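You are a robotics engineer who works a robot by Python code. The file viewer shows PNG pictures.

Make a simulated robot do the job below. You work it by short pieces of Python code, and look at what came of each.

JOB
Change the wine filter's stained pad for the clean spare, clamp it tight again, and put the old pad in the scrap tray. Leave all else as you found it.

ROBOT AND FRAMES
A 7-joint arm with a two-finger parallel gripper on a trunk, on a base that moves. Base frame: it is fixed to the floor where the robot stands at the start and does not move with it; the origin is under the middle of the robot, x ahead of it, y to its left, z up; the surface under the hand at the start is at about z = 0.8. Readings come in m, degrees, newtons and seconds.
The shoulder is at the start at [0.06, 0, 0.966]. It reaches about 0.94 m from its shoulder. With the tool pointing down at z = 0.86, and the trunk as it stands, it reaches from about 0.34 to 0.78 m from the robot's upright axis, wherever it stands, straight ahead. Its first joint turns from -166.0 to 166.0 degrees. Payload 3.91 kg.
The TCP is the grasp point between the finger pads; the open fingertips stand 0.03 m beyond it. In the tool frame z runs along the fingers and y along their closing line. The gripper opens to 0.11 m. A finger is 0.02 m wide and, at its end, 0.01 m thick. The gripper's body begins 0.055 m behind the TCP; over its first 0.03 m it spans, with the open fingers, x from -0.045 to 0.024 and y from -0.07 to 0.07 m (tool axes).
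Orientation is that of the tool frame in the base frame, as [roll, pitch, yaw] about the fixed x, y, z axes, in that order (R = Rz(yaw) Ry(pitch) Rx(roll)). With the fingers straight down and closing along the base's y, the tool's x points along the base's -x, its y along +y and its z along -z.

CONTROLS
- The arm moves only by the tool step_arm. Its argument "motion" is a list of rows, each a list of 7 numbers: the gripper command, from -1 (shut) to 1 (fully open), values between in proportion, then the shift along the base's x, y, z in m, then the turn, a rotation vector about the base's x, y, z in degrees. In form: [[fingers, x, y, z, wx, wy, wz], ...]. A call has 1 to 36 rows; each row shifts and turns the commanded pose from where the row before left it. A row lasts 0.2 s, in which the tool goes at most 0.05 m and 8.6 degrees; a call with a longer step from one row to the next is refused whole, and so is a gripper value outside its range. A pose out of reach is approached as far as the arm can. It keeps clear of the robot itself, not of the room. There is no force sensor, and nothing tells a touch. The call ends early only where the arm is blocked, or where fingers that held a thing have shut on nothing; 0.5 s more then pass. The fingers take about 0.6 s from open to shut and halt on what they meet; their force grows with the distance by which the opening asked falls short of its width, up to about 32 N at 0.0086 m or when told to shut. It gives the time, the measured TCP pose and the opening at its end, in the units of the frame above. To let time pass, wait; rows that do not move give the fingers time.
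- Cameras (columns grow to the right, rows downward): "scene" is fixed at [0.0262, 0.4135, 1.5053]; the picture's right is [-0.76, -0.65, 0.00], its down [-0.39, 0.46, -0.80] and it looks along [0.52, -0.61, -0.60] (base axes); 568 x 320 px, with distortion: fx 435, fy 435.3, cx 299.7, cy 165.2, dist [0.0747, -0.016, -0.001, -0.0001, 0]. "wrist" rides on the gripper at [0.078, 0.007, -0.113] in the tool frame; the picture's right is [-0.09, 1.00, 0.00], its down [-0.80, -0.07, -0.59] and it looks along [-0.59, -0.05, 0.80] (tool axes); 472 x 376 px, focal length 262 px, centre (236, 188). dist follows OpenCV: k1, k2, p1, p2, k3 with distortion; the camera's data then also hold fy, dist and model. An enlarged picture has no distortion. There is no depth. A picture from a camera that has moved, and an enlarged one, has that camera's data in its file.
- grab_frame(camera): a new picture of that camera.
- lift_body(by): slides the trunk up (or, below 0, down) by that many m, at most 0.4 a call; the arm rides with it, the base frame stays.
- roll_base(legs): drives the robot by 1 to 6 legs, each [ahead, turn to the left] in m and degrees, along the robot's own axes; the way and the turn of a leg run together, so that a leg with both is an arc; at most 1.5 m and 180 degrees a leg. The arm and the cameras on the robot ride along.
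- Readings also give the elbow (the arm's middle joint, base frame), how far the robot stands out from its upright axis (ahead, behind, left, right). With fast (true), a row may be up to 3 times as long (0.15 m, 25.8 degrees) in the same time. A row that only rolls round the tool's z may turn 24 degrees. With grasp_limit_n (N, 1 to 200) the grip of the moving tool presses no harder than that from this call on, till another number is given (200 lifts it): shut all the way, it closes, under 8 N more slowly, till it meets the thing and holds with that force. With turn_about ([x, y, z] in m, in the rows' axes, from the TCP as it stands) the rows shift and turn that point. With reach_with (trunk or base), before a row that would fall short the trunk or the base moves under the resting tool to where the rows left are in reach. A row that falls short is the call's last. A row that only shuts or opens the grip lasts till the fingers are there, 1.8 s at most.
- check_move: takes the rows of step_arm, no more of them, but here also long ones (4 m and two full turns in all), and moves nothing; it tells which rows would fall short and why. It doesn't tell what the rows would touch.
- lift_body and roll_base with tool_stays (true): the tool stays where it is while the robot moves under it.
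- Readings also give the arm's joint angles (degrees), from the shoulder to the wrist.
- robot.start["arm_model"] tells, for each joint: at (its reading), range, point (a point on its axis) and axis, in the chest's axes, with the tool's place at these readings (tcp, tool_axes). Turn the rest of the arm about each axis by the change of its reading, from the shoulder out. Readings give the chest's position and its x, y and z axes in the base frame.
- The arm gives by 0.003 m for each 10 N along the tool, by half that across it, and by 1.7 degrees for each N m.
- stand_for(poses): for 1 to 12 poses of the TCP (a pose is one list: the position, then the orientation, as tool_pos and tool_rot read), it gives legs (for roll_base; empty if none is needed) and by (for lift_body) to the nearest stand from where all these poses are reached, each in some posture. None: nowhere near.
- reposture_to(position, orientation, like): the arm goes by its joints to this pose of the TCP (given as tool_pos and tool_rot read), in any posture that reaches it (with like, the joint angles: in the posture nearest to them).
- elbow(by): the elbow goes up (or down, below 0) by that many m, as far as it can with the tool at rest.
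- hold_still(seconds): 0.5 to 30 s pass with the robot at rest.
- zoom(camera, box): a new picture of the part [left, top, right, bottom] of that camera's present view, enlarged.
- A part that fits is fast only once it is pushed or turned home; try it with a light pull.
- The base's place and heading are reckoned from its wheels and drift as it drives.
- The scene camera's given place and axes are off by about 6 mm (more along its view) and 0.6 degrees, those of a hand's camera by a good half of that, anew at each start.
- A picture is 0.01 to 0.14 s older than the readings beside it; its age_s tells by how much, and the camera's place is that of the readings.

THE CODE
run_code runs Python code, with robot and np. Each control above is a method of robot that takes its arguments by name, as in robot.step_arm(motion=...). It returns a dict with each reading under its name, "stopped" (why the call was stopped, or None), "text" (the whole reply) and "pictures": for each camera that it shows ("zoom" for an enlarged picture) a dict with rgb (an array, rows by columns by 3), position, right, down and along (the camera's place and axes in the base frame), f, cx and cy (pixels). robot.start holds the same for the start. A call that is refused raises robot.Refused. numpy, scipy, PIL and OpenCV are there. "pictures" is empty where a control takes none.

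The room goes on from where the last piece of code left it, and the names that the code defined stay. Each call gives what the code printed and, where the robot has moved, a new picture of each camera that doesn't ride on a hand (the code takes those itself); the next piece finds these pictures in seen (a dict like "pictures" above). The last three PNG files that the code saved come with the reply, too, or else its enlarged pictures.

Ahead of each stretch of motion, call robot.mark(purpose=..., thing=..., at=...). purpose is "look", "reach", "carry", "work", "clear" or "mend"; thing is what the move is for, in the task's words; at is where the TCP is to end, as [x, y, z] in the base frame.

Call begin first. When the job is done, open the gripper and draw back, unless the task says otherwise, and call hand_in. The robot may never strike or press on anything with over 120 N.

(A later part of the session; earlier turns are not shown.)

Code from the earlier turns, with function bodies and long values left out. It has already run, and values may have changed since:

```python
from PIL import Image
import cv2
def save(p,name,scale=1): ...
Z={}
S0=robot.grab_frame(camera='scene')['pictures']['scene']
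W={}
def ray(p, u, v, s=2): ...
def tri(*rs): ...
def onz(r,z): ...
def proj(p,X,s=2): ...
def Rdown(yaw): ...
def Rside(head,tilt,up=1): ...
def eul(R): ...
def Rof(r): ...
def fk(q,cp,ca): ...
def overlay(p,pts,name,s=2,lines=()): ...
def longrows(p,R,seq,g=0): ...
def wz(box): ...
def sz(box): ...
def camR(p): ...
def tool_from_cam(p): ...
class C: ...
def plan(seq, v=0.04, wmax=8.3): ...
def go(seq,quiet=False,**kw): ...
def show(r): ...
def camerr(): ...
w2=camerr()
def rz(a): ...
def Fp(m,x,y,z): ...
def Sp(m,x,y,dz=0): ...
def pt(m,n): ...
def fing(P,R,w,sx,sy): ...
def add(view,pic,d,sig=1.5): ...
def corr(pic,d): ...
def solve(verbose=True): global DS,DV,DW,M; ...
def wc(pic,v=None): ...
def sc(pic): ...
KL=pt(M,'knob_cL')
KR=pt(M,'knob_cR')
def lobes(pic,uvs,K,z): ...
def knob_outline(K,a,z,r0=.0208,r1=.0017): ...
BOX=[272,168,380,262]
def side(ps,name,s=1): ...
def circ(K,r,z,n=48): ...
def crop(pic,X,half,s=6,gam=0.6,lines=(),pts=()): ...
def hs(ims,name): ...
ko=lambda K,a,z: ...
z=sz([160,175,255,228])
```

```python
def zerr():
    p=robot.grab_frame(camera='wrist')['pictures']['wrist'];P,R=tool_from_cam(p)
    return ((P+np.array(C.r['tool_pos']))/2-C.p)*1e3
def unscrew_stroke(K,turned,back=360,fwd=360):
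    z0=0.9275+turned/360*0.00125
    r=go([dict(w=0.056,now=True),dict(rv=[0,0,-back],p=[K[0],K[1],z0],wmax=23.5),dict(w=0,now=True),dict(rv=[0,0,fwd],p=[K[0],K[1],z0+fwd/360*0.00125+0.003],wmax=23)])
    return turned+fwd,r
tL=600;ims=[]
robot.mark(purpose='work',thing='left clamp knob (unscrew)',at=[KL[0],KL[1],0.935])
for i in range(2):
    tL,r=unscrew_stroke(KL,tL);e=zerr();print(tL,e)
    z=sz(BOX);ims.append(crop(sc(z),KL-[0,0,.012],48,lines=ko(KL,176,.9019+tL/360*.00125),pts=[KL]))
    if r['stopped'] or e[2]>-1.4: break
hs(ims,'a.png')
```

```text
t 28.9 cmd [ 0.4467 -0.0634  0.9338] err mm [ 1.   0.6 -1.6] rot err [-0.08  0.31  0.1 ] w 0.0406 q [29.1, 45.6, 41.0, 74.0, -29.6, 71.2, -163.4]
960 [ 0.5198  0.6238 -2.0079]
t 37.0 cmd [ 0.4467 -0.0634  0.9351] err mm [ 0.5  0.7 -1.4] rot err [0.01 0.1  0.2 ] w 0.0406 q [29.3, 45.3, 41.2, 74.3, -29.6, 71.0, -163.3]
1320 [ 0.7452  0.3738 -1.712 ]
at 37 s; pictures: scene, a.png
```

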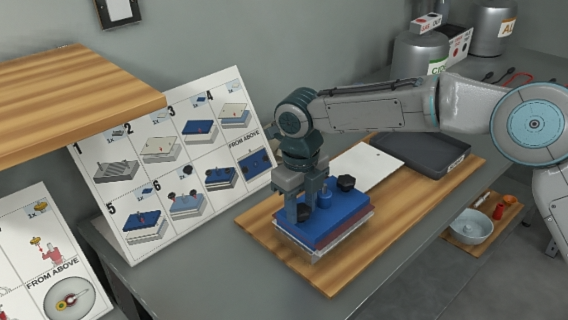

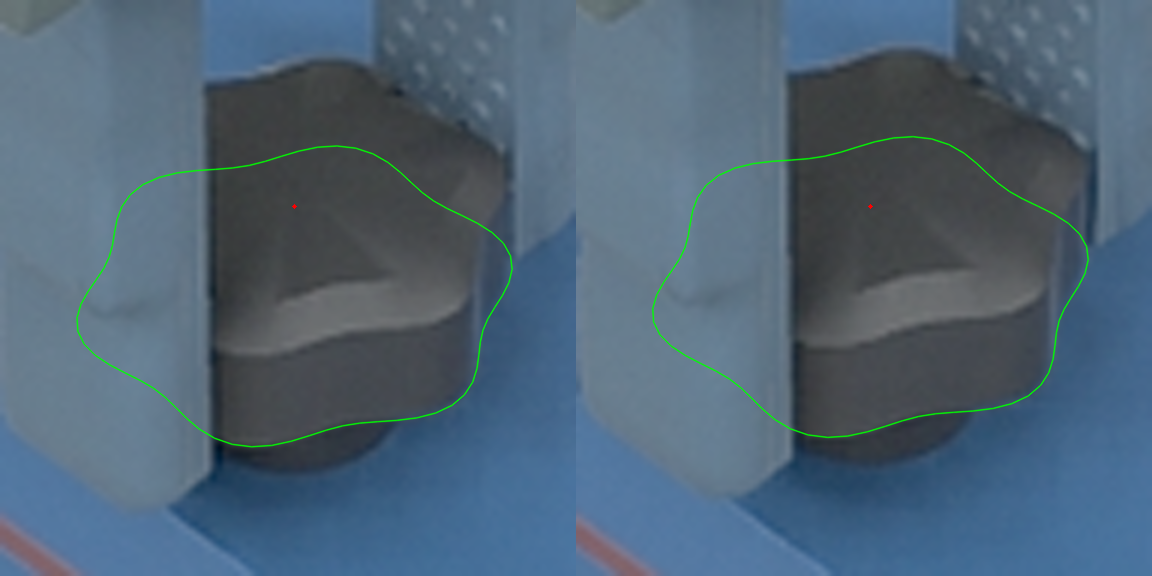

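```python
ims=[]
for i in range(2):
    tL,r=unscrew_stroke(KL,tL);e=zerr();print(tL,e)
    z=sz(BOX);ims.append(crop(sc(z),KL-[0,0,.008],48,lines=ko(KL,176,.9019+tL/360*.00125),pts=[KL]))
    if r['stopped'] or e[2]>-1.0: break
hs(ims,'a.png')
```

```text
t 45.5 cmd [ 0.4467 -0.0634  0.9363] err mm [0.2 0.5 1.5] rot err [-0.3   0.02  0.  ] w 0.0406 q [29.1, 45.2, 41.1, 73.8, -29.8, 71.7, -163.4]
1680 [ 0.2587 -0.3859  1.7884]
at 46 s; pictures: scene, a.png
```

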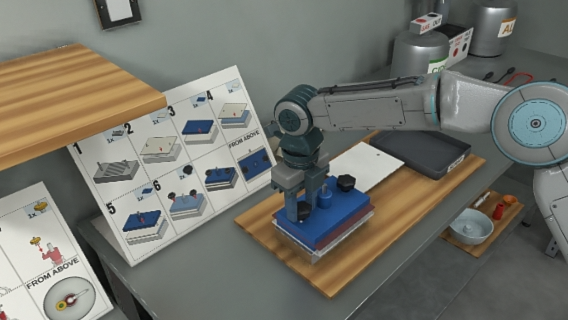

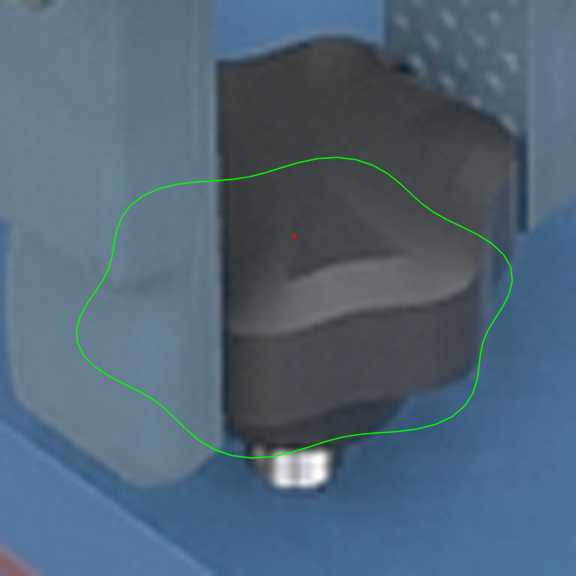

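```python
w6=camerr();save(w6,'a.png',2)
z=sz([280,262,380,320]);Z['bc']=z;save(z,'b.png',2)
for zz in (0.795,0.80,0.805,0.81):
    print(zz,'wrist',[onz(ray(wc(w2,'2'),*v),zz)[:2] for v in [(66,158),(0,100),(270,342),(385,448)]],'scene',[onz(ray(sc(Z['e']),*v),zz)[:2] for v in [(243,634),(500,382),(745,152)]],[onz(ray(sc(S0),*v),zz)[:2] for v in [(190,500),(280,632)]])
```

```text
cam-derived [ 0.447  -0.0647  0.9384] err mm [ 0.3 -1.3  2.1] [-0.19  0.06  0.17]
0.795 wrist [array([0.277 , 0.0721]), array([0.2785, 0.1061]), array([ 0.2679, -0.069 ]), array([ 0.2588, -0.1863])] scene [array([0.2785, 0.005 ]), array([ 0.2652, -0.2229]), array([ 0.2434, -0.51  ])] [array([0.7878, 0.2194]), array([0.5719, 0.2475])]
0.8 wrist [array([0.2806, 0.0708]), array([0.2821, 0.1042]), array([ 0.2717, -0.0679]), array([ 0.2628, -0.1832])] scene [array([0.2767, 0.0079]), array([ 0.2635, -0.2184]), array([ 0.2418, -0.5035])] [array([0.7824, 0.2208]), array([0.5681, 0.2487])]
0.805 wrist [array([0.2842, 0.0694]), array([0.2857, 0.1023]), array([ 0.2755, -0.0668]), array([ 0.2667, -0.1801])] scene [array([0.275 , 0.0108]), array([ 0.2618, -0.214 ]), array([ 0.2403, -0.497 ])] [array([0.777 , 0.2222]), array([0.5642, 0.2499])]
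0.81 wrist [array([0.2878, 0.0681]), array([0.2893, 0.1004]), array([ 0.2793, -0.0657]), array([ 0.2706, -0.177 ])] scene [array([0.2732, 0.0136]), array([ 0.2601, -0.2095]), array([ 0.2388, -0.4905])] [array([0.7717, 0.2235]), array([0.5604, 0.2511])]
at 46 s; pictures: a.png, b.png
```

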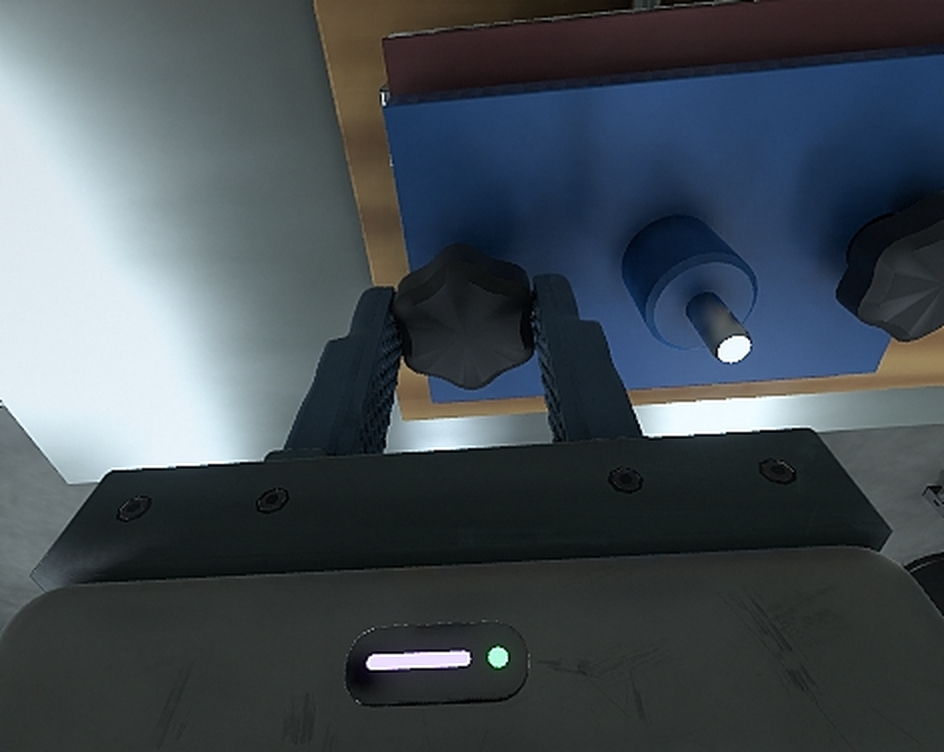

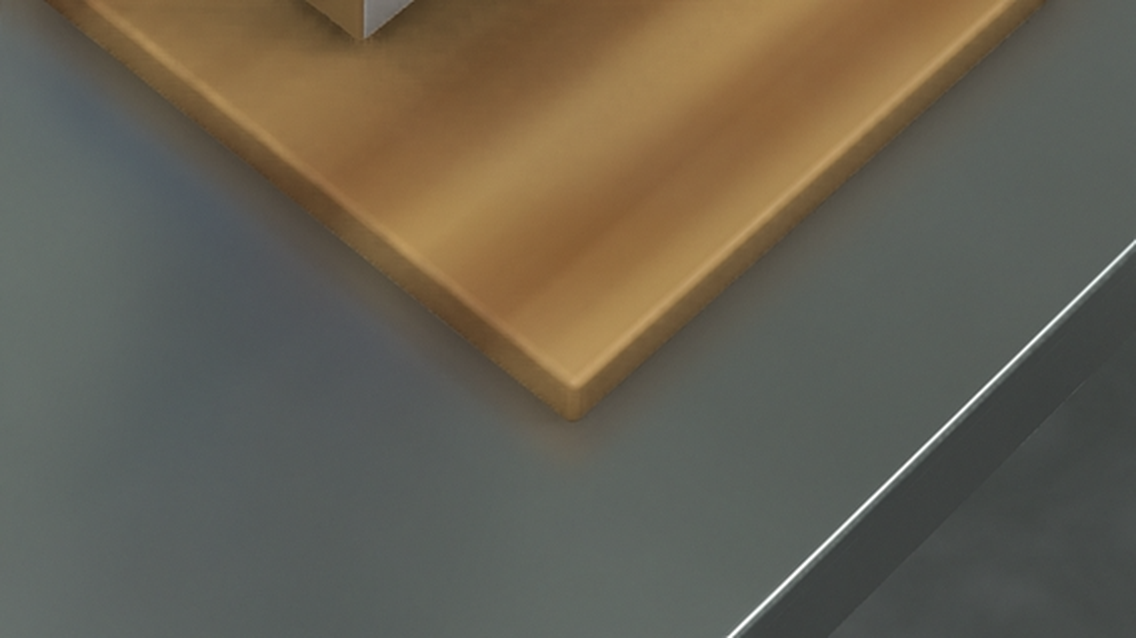

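```python
print('bench corner',onz(ray(wc(w6),68,484),0.80))
P6,R6=tool_from_cam(w6)
W['6a']=wz([170,0,270,80]);W['6b']=wz([330,130,450,225]);W['6c']=wz([170,160,270,240])
PL=np.array([0.345,0.135]);PR=np.array([0.34,0.045])
robot.mark(purpose='carry',thing='left clamp knob',at=[*PL,0.839])
try:
    go([dict(p=[KL[0],KL[1],0.96],n=2),dict(p=[0.40,0.04,0.95],rv=[0,0,-80],wmax=20),dict(p=[*PL,0.875],rv=[0,0,-100],wmax=20),dict(p=[*PL,0.846],n=2),dict(p=[*PL,0.8385],n=2)])
except robot.Refused as e: print(e)
w7=camerr();save(w7,'a.png',2);print(zerr())
Z['7']=sz([275,185,370,238]);save(Z['7'],'b.png',2)
side([W['6a'],W['6b'],W['6c']],'c.png')
```

```text
bench corner [0.2926 0.2419 0.8   ]
row 3 steps farther than a row can; nothing moved
cam-derived [ 0.447  -0.0647  0.9384] err mm [ 0.3 -1.3  2.1] [-0.19  0.06  0.17]
[ 0.2587 -0.3859  1.7884]
at 46 s; pictures: scene, a.png, b.png, c.png
```

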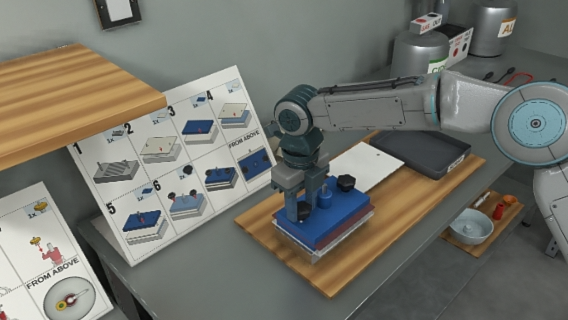

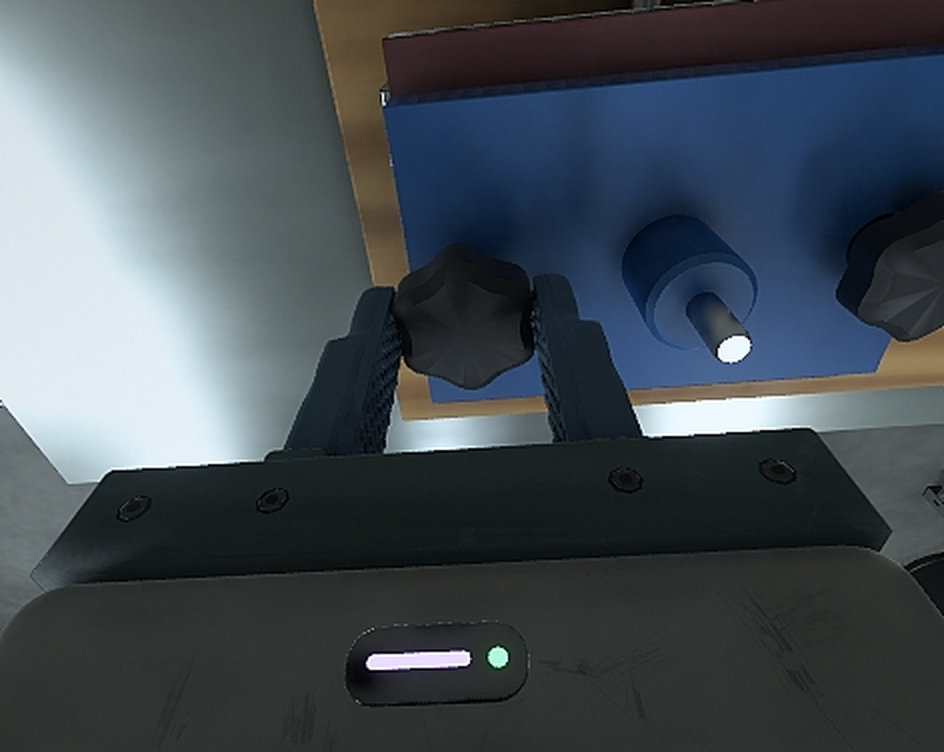

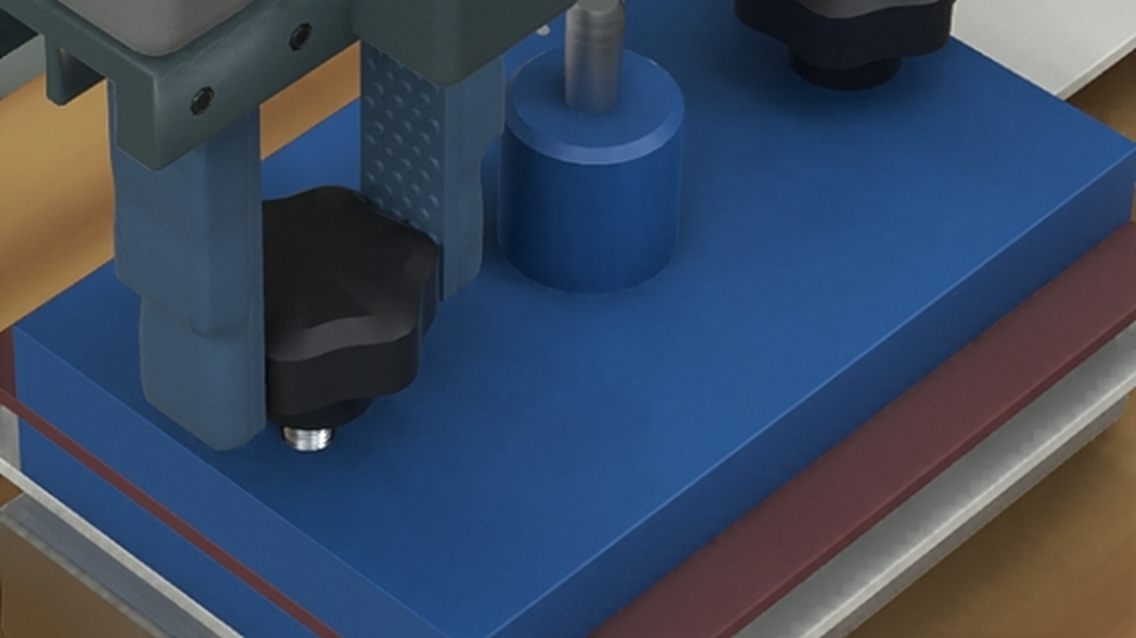

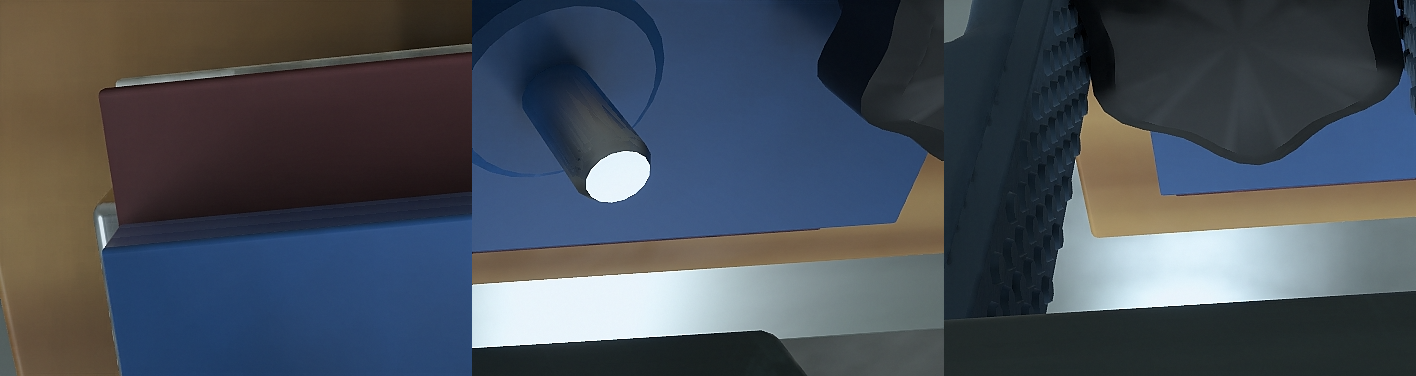

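```python
add('6',W['6a'],dict(top_fL=(207,499),red_fL=(199,184),topb_fL=(239,447)),2)
add('6',W['6b'],dict(spig=((618-472)*2,353),top_nR=((897-472)*2,445)),2)
add('6',W['6c'],dict(top_nL=((1162-944)*2,391),board_nL=((1095-944)*2,476)),3)
robot.mark(purpose='carry',thing='left clamp knob',at=[*PL,0.839])
go([dict(p=[KL[0],KL[1],0.958],n=2),dict(p=[0.40,0.04,0.95],rv=[0,0,-56]),dict(p=[*PL,0.875],rv=[0,0,-64]),dict(p=[*PL,0.846],n=2),dict(p=[*PL,0.8385],n=2)])
w7=camerr();save(w7,'a.png',2);print(zerr())
Z['7']=sz([275,185,370,238]);save(Z['7'],'b.png',2)
```

```text
t 49.9 cmd [0.345  0.135  0.8385] err mm [-1.  -0.2  3.4] rot err [ 0.22 -0.03  0.2 ] w 0.0406 q [-3.3, 35.1, 15.8, 101.1, -12.3, 45.3, -31.3]
cam-derived [0.3433 0.135  0.8423] err mm [-1.7 -0.   3.8] [ 0.25 -0.23  0.31]
[-1.3483 -0.1242  3.5832]
at 50 s; pictures: scene, a.png, b.png
```

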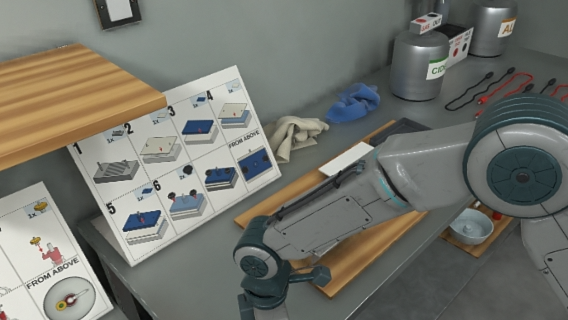

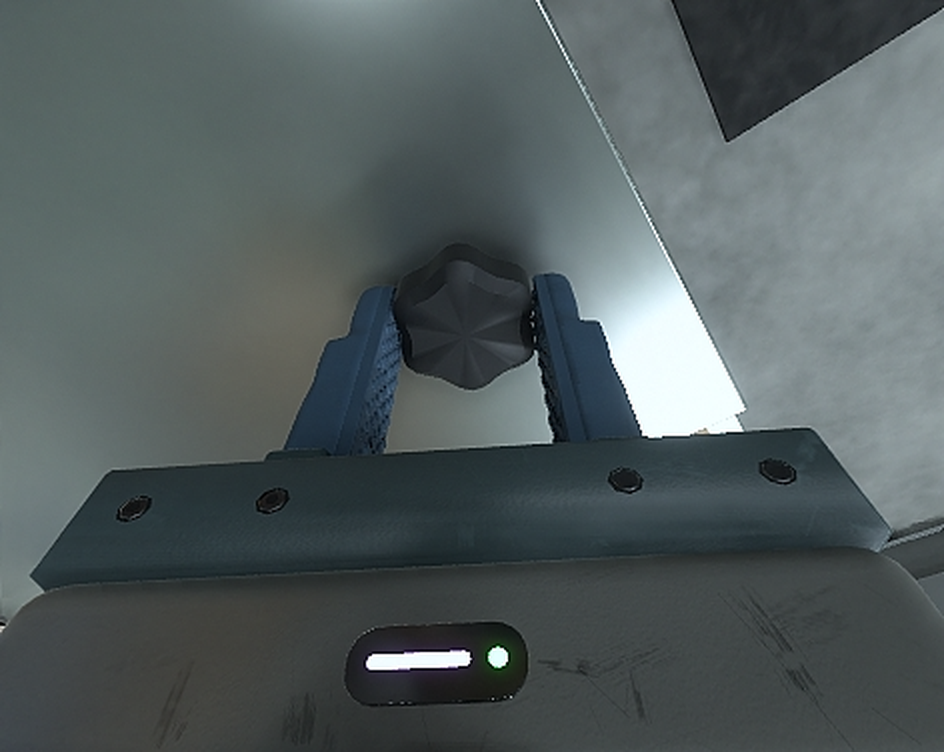

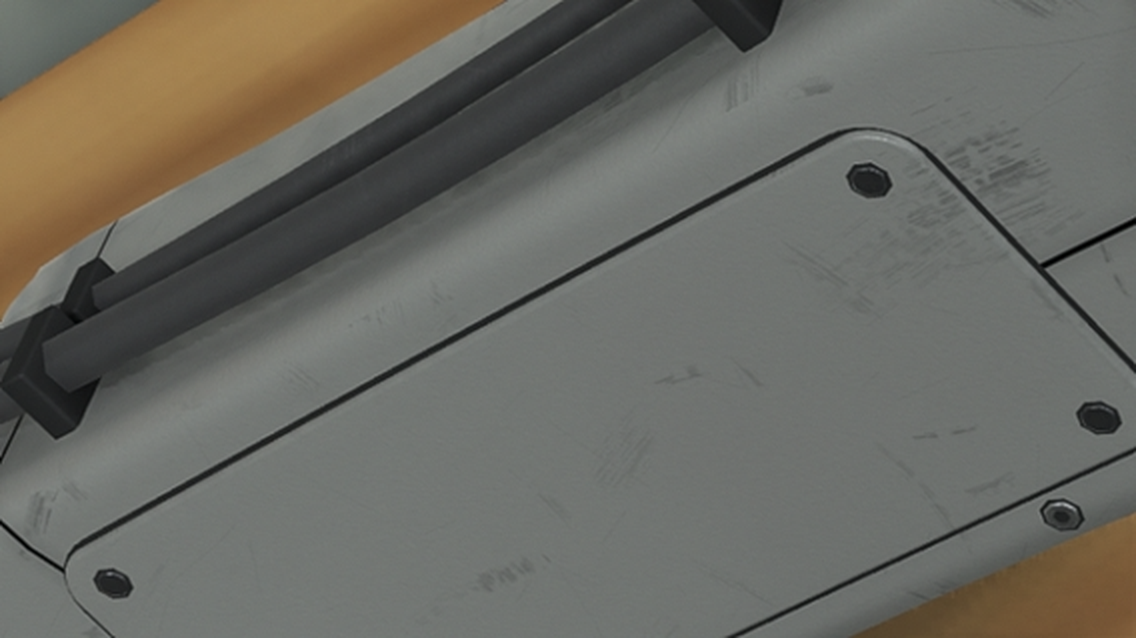

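```python
robot.mark(purpose='clear',thing='left clamp knob',at=[*PL,0.885])
go([dict(w=0.058,now=True),dict(p=[*PL,0.885],n=2)],quiet=True)
W['8']=wz([170,60,300,180])
robot.mark(purpose='reach',thing='right clamp knob',at=[KR[0],KR[1],0.96])
go([dict(p=[0.37,0.04,0.985],rv=[0,0,-80]),dict(p=[0.425,-0.19,0.99],rv=[0,0,-136]),dict(p=[KR[0],KR[1],0.96],rv=[0,0,-24],w=0.056)])
print(C.r['text'])
w9=camerr();overlay(wc(w9),[KR,pt(M,'spig')]+[pt(M,'top_'+k) for k in('nL','nR','fL','fR')],'a.png')
Z['9']=sz([275,185,370,238]);save(Z['9'],'b.png',2)
W['9a']=wz([170,70,300,180]);overlay(wc(W['9a']),[KR],'c.png',lines=ko(KR,-4,.914))
```

```text
t 57.7 cmd [ 0.437 -0.203  0.96 ] err mm [-2.2  0.9  2.6] rot err [-0.4   0.03  0.  ] w 0.0575 q [0.4, 45.6, -35.2, 65.7, 24.9, 75.6, 150.8]
clock: 57.7
tool_pos: [0.4348, -0.2021, 0.9626]
tool_rot: [179.6, 0.0, -4.0]
gripper_width: 0.0575
joint angles: [0.4, 45.6, -35.2, 65.7, 24.9, 75.6, 150.8]
elbow: [0.1362, -0.0235, 1.2088]
joints allow a turn about the tool's z of: [30.0, -360.0]
trunk travel left (down, up): [-0.411, 0.199]
robot x, y, heading: [-0.218, 0.0009, -0.2]
stands out: [0.755, 0.25, 0.258, 0.259]
chest position: [-0.218, 0.0014, 0.9761]
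chest axes: [[1.0, -0.0002, 0.0002], [0.0002, 1.0, -0.0001], [-0.0002, 0.0001, 1.0]]
cam-derived [ 0.4363 -0.2025  0.9618] err mm [-0.7  0.5  1.8] [-0.22 -0.08 -0.  ]
at 58 s; pictures: scene, a.png, b.png, c.png
```

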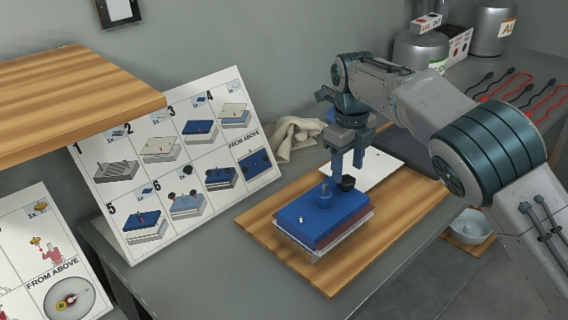

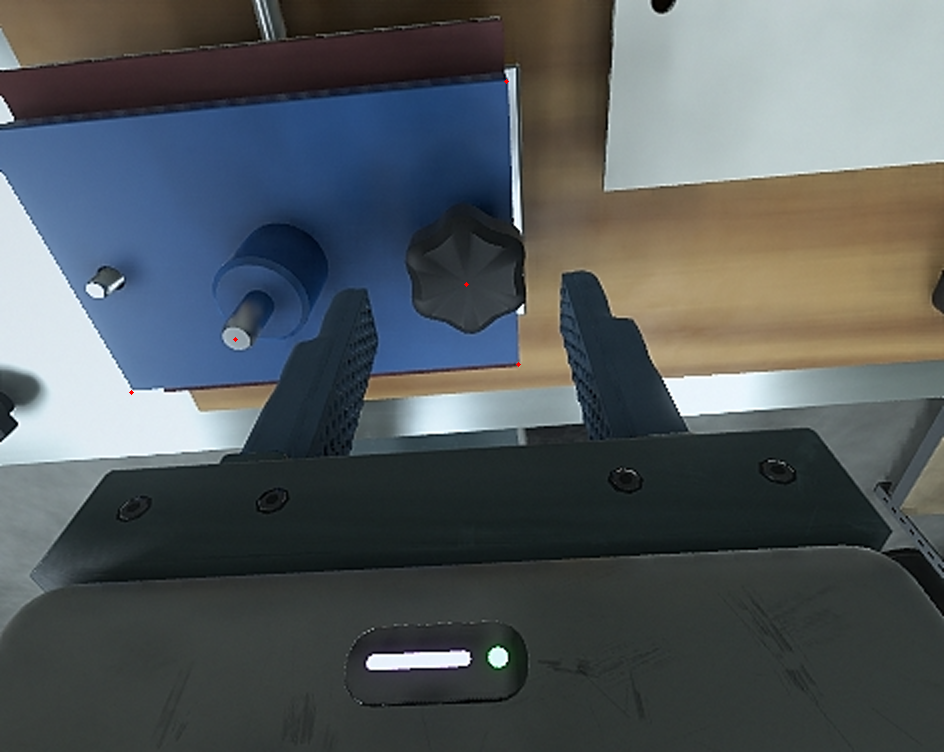

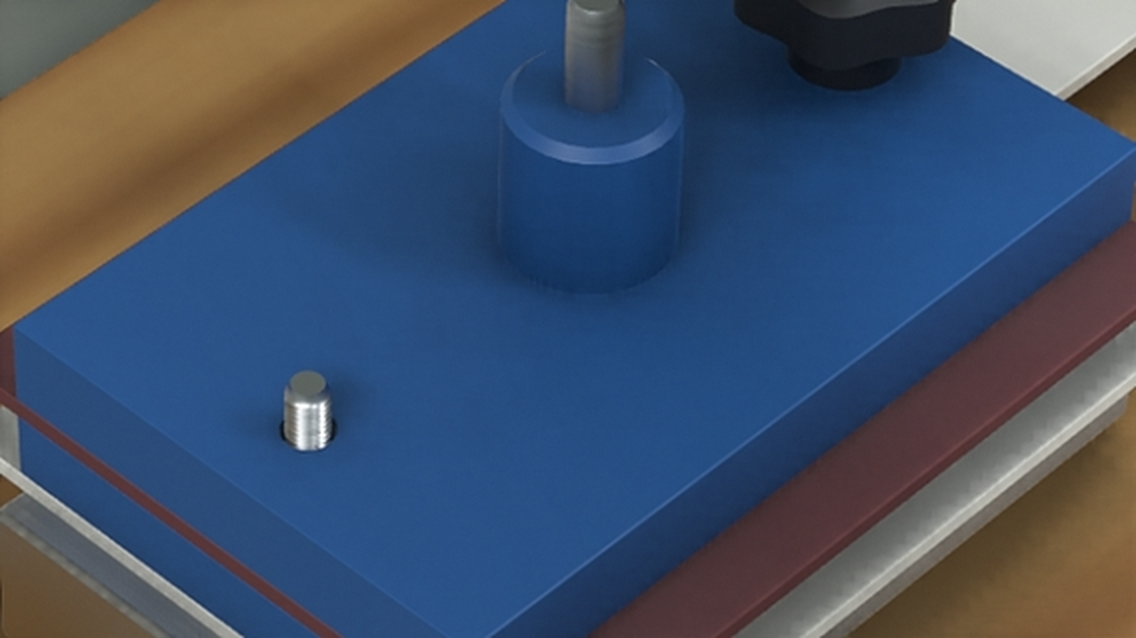

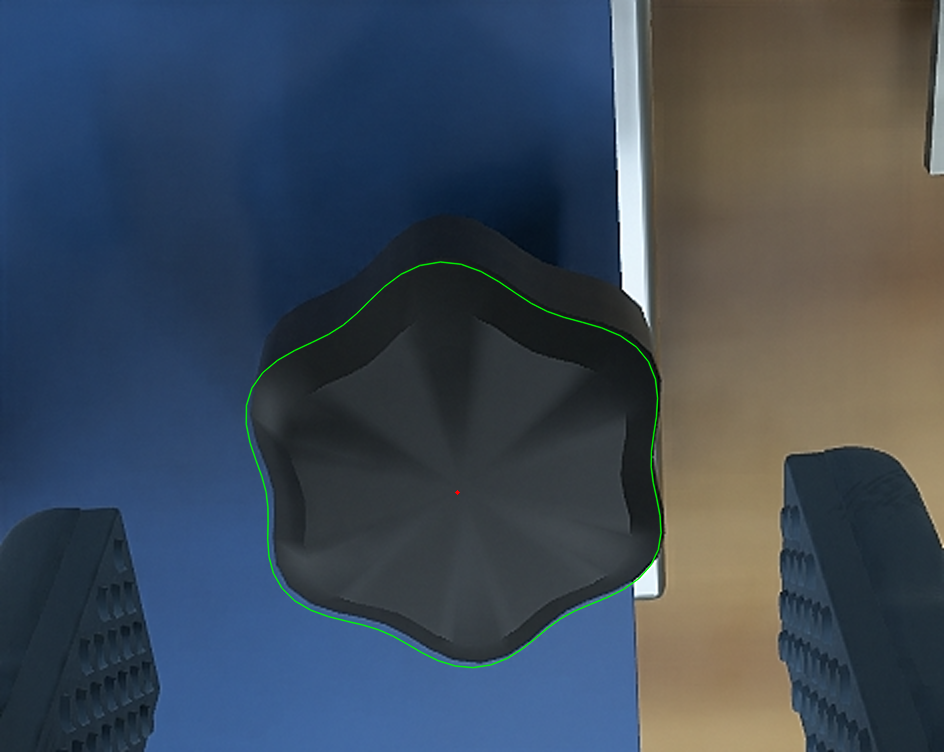

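```python
W['9b']=wz([25,115,145,210]);W['9c']=wz([225,0,355,105]);W['9d']=wz([225,130,325,210])
Z['plate0']=sz([270,170,378,258])
robot.mark(purpose='reach',thing='right clamp knob',at=[KR[0],KR[1],0.9275])
go([dict(p=[KR[0],KR[1],0.9275],n=2),dict(w=0,now=True)])
robot.mark(purpose='work',thing='right clamp knob (unscrew)',at=[KR[0],KR[1],0.936])
r=go([dict(rv=[0,0,20],wmax=10),dict(rv=[0,0,330],p=C.p+[0,0,0.0012],wmax=22)]);tR=350;print(r['joints allow a turn about the tool\'s z of'])
ims=[]
if not r['stopped']:
  for i in range(3):
    tR,r=unscrew_stroke(KR,tR);e=zerr();print(tR,e)
    z=sz(BOX);ims.append(crop(sc(z),KR-[0,0,.008],44,s=4,lines=ko(KR,166,.9019+tR/360*.00125),pts=[KR]))
    if r['stopped'] or e[2]>-0.3: break
  hs(ims,'a.png')
print(r['joints allow a turn about the tool\'s z of'])
side([W['9b'],W['9c'],W['9d']],'c.png')
```

```text
t 58.9 cmd [ 0.437  -0.203   0.9275] err mm [-1.7  0.4  1.1] rot err [-0.4   0.03  0.1 ] w 0.0406 q [0.2, 46.9, -34.6, 68.9, 25.7, 71.4, 149.8]
t 62.7 cmd [ 0.437  -0.203   0.9287] err mm [-1.4  0.5  0.8] rot err [-0.19  0.46  0.  ] w 0.0406 q [39.3, 48.3, 39.2, 68.3, -29.7, 73.4, -167.4]
[360.0, -10.0]
t 70.8 cmd [ 0.437 -0.203  0.933] err mm [-1.9 -0.7 -2.4] rot err [-0.1   0.44  0.1 ] w 0.0406 q [39.3, 48.3, 39.1, 68.2, -29.5, 73.5, -167.6]
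710 [-2.7111  0.1138 -1.9957]
t 78.9 cmd [ 0.437  -0.203   0.9342] err mm [-2.   0.4 -0.3] rot err [0.07 0.29 0.1 ] w 0.0406 q [39.5, 48.1, 39.4, 68.2, -29.4, 73.6, -167.8]
1070 [-2.253   0.3923 -0.8707]
t 86.9 cmd [ 0.437  -0.203   0.9355] err mm [-1.3 -0.2 -1.4] rot err [-0.22  0.36  0.  ] w 0.0406 q [39.4, 48.0, 39.3, 68.0, -29.6, 73.8, -167.5]
1430 [-1.2647  0.1409 -1.0666]
[360.0, -10.0]
at 87 s; pictures: scene, a.png, c.png
```

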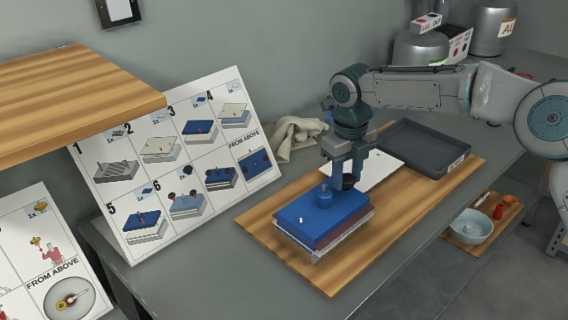

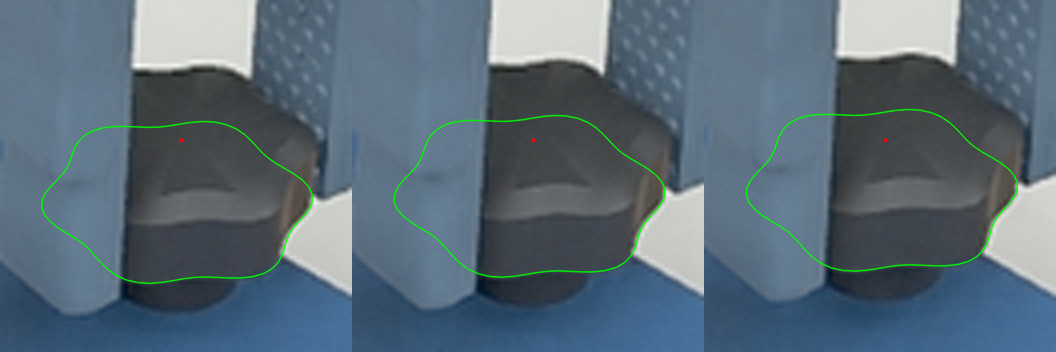

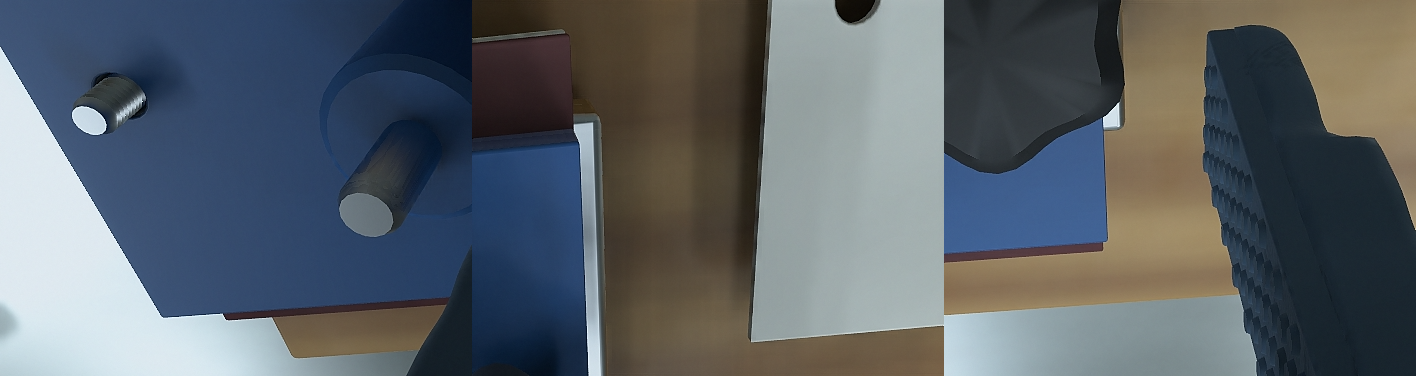

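```python
tR,r=unscrew_stroke(KR,tR,back=240,fwd=240);e=zerr();print(tR,e)
z=sz(BOX);hs([crop(sc(z),KR-[0,0,.008],44,s=6,lines=ko(KR,166,.9019+tR/360*.00125),pts=[KR])],'a.png')
W['10']=wz([170,100,300,220]);side([W['5'],W['10']],'b.png')
```

```text
t 93.0 cmd [ 0.437  -0.203   0.9363] err mm [-1.3 -0.   3. ] rot err [-0.27 -0.24  0.2 ] w 0.0406 q [39.2, 47.4, 38.7, 68.0, -28.9, 73.4, -168.2]
1670 [-0.9249  0.2631  2.6047]
at 93 s; pictures: scene, a.png, b.png
```

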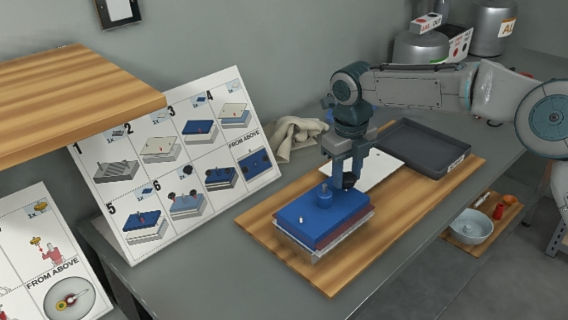

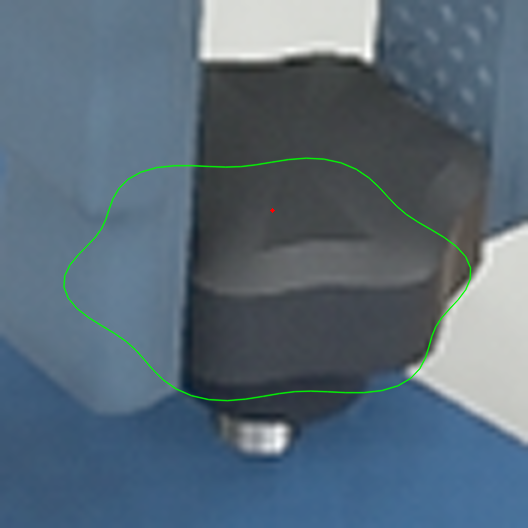

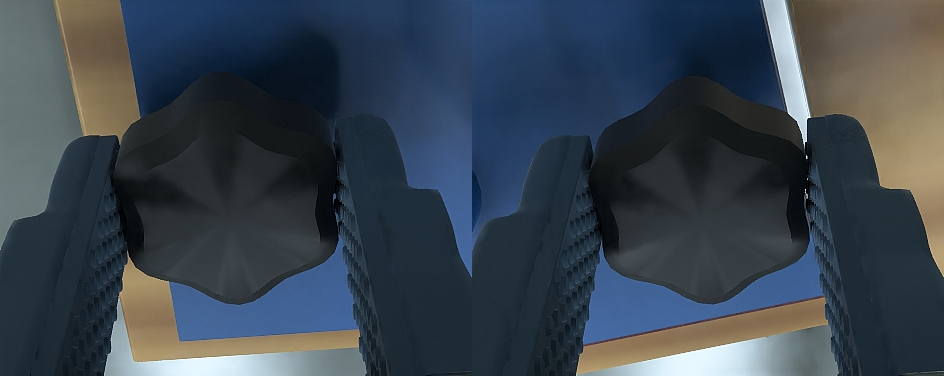

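```python
robot.mark(purpose='carry',thing='right clamp knob',at=[*PR,0.839])
r=go([dict(p=[KR[0],KR[1],0.962],n=2),dict(p=[0.378,-0.15,0.975],rv=[0,0,-33]),dict(p=[0.345,-0.01,0.955],rv=[0,0,-44]),dict(p=[*PR,0.88],rv=[0,0,-33]),dict(p=[*PR,0.846],n=2),dict(p=[*PR,0.8388],n=2)])
e=zerr();print(e)
if not r['stopped']:
    robot.mark(purpose='clear',thing='right clamp knob',at=[*PR,0.885])
    go([dict(w=0.058,now=True),dict(p=[*PR,0.89],n=2)],quiet=True)
    w11=robot.grab_frame(camera='wrist')['pictures']['wrist'];W['11']=wz([170,60,300,180])
    Z['11']=sz([270,170,378,258])
    FC=pt(M,'spig')
    robot.mark(purpose='reach',thing='top plate of the filter',at=[FC[0],FC[1],0.985])
    go([dict(p=[0.375,-0.02,0.975],rv=[0,0,-28]),dict(p=[FC[0],FC[1],0.985],rv=[0,0,-32],w=0.054)])
    w12=camerr();save(w12,'a.png',2)
    Z['12']=sz([270,170,378,258]);save(Z['12'],'b.png',2)
    side([w11,W['8'],W['11']],'c.png')
```

```text
t 97.3 cmd [0.34   0.045  0.8388] err mm [-1.  -0.3  2.9] rot err [0.06 0.08 0.  ] w 0.0406 q [9.9, 33.3, 19.7, 105.4, -15.2, 44.0, -38.2]
[-1.3501 -0.1553  2.3976]
t 100.6 cmd [ 0.4418 -0.1332  0.985 ] err mm [-1.9  0.6  1.1] rot err [ 0.29 -0.12 -0.1 ] w 0.0546 q [16.1, 38.4, 6.1, 67.5, -3.6, 74.4, -6.2]
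cam-derived [ 0.4398 -0.1335  0.9871] err mm [-2.  -0.3  2.1] [ 0.24  0.03 -0.16]
at 101 s; pictures: scene, a.png, b.png, c.png
```

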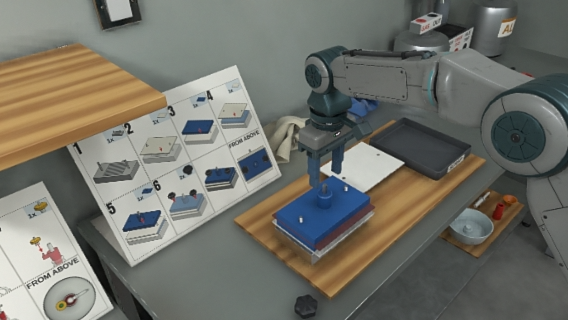

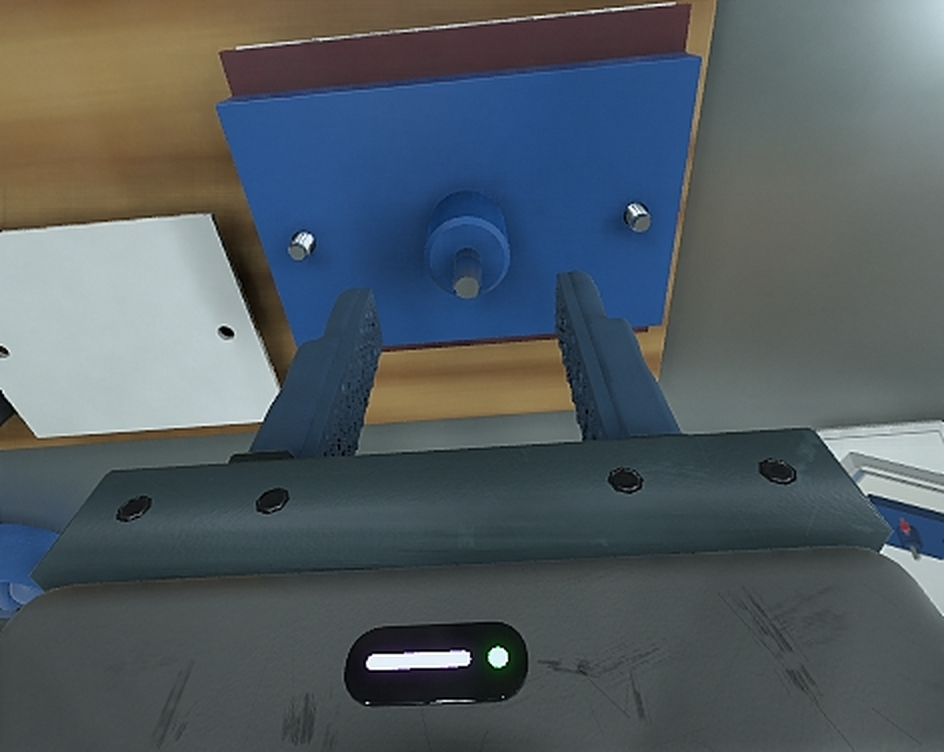

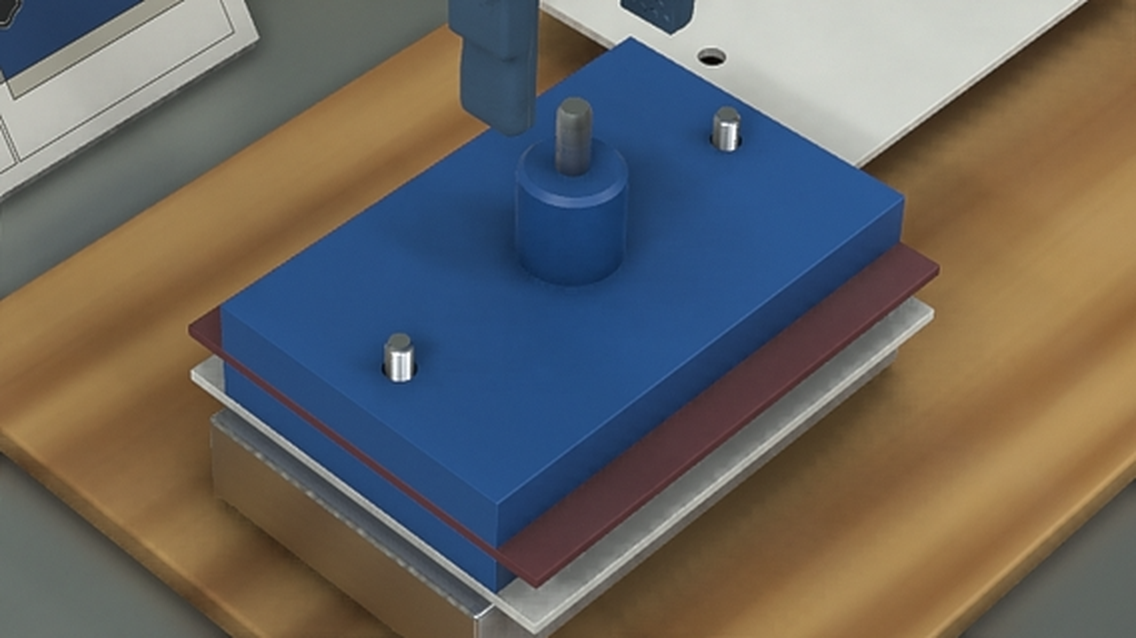

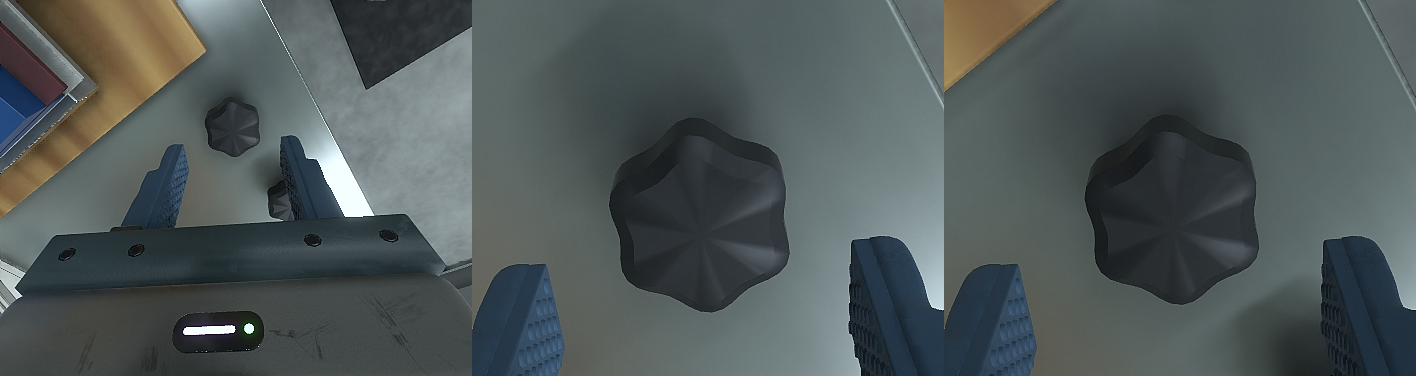

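```python
for n,b in zip('abc',[[95,15,255,160],[225,0,375,175],[0,95,150,228]]):
    W['12'+n]=wz(b);save(W['12'+n],n+'.png',2)
```

```text
at 101 s; pictures: a.png, b.png, c.png
```

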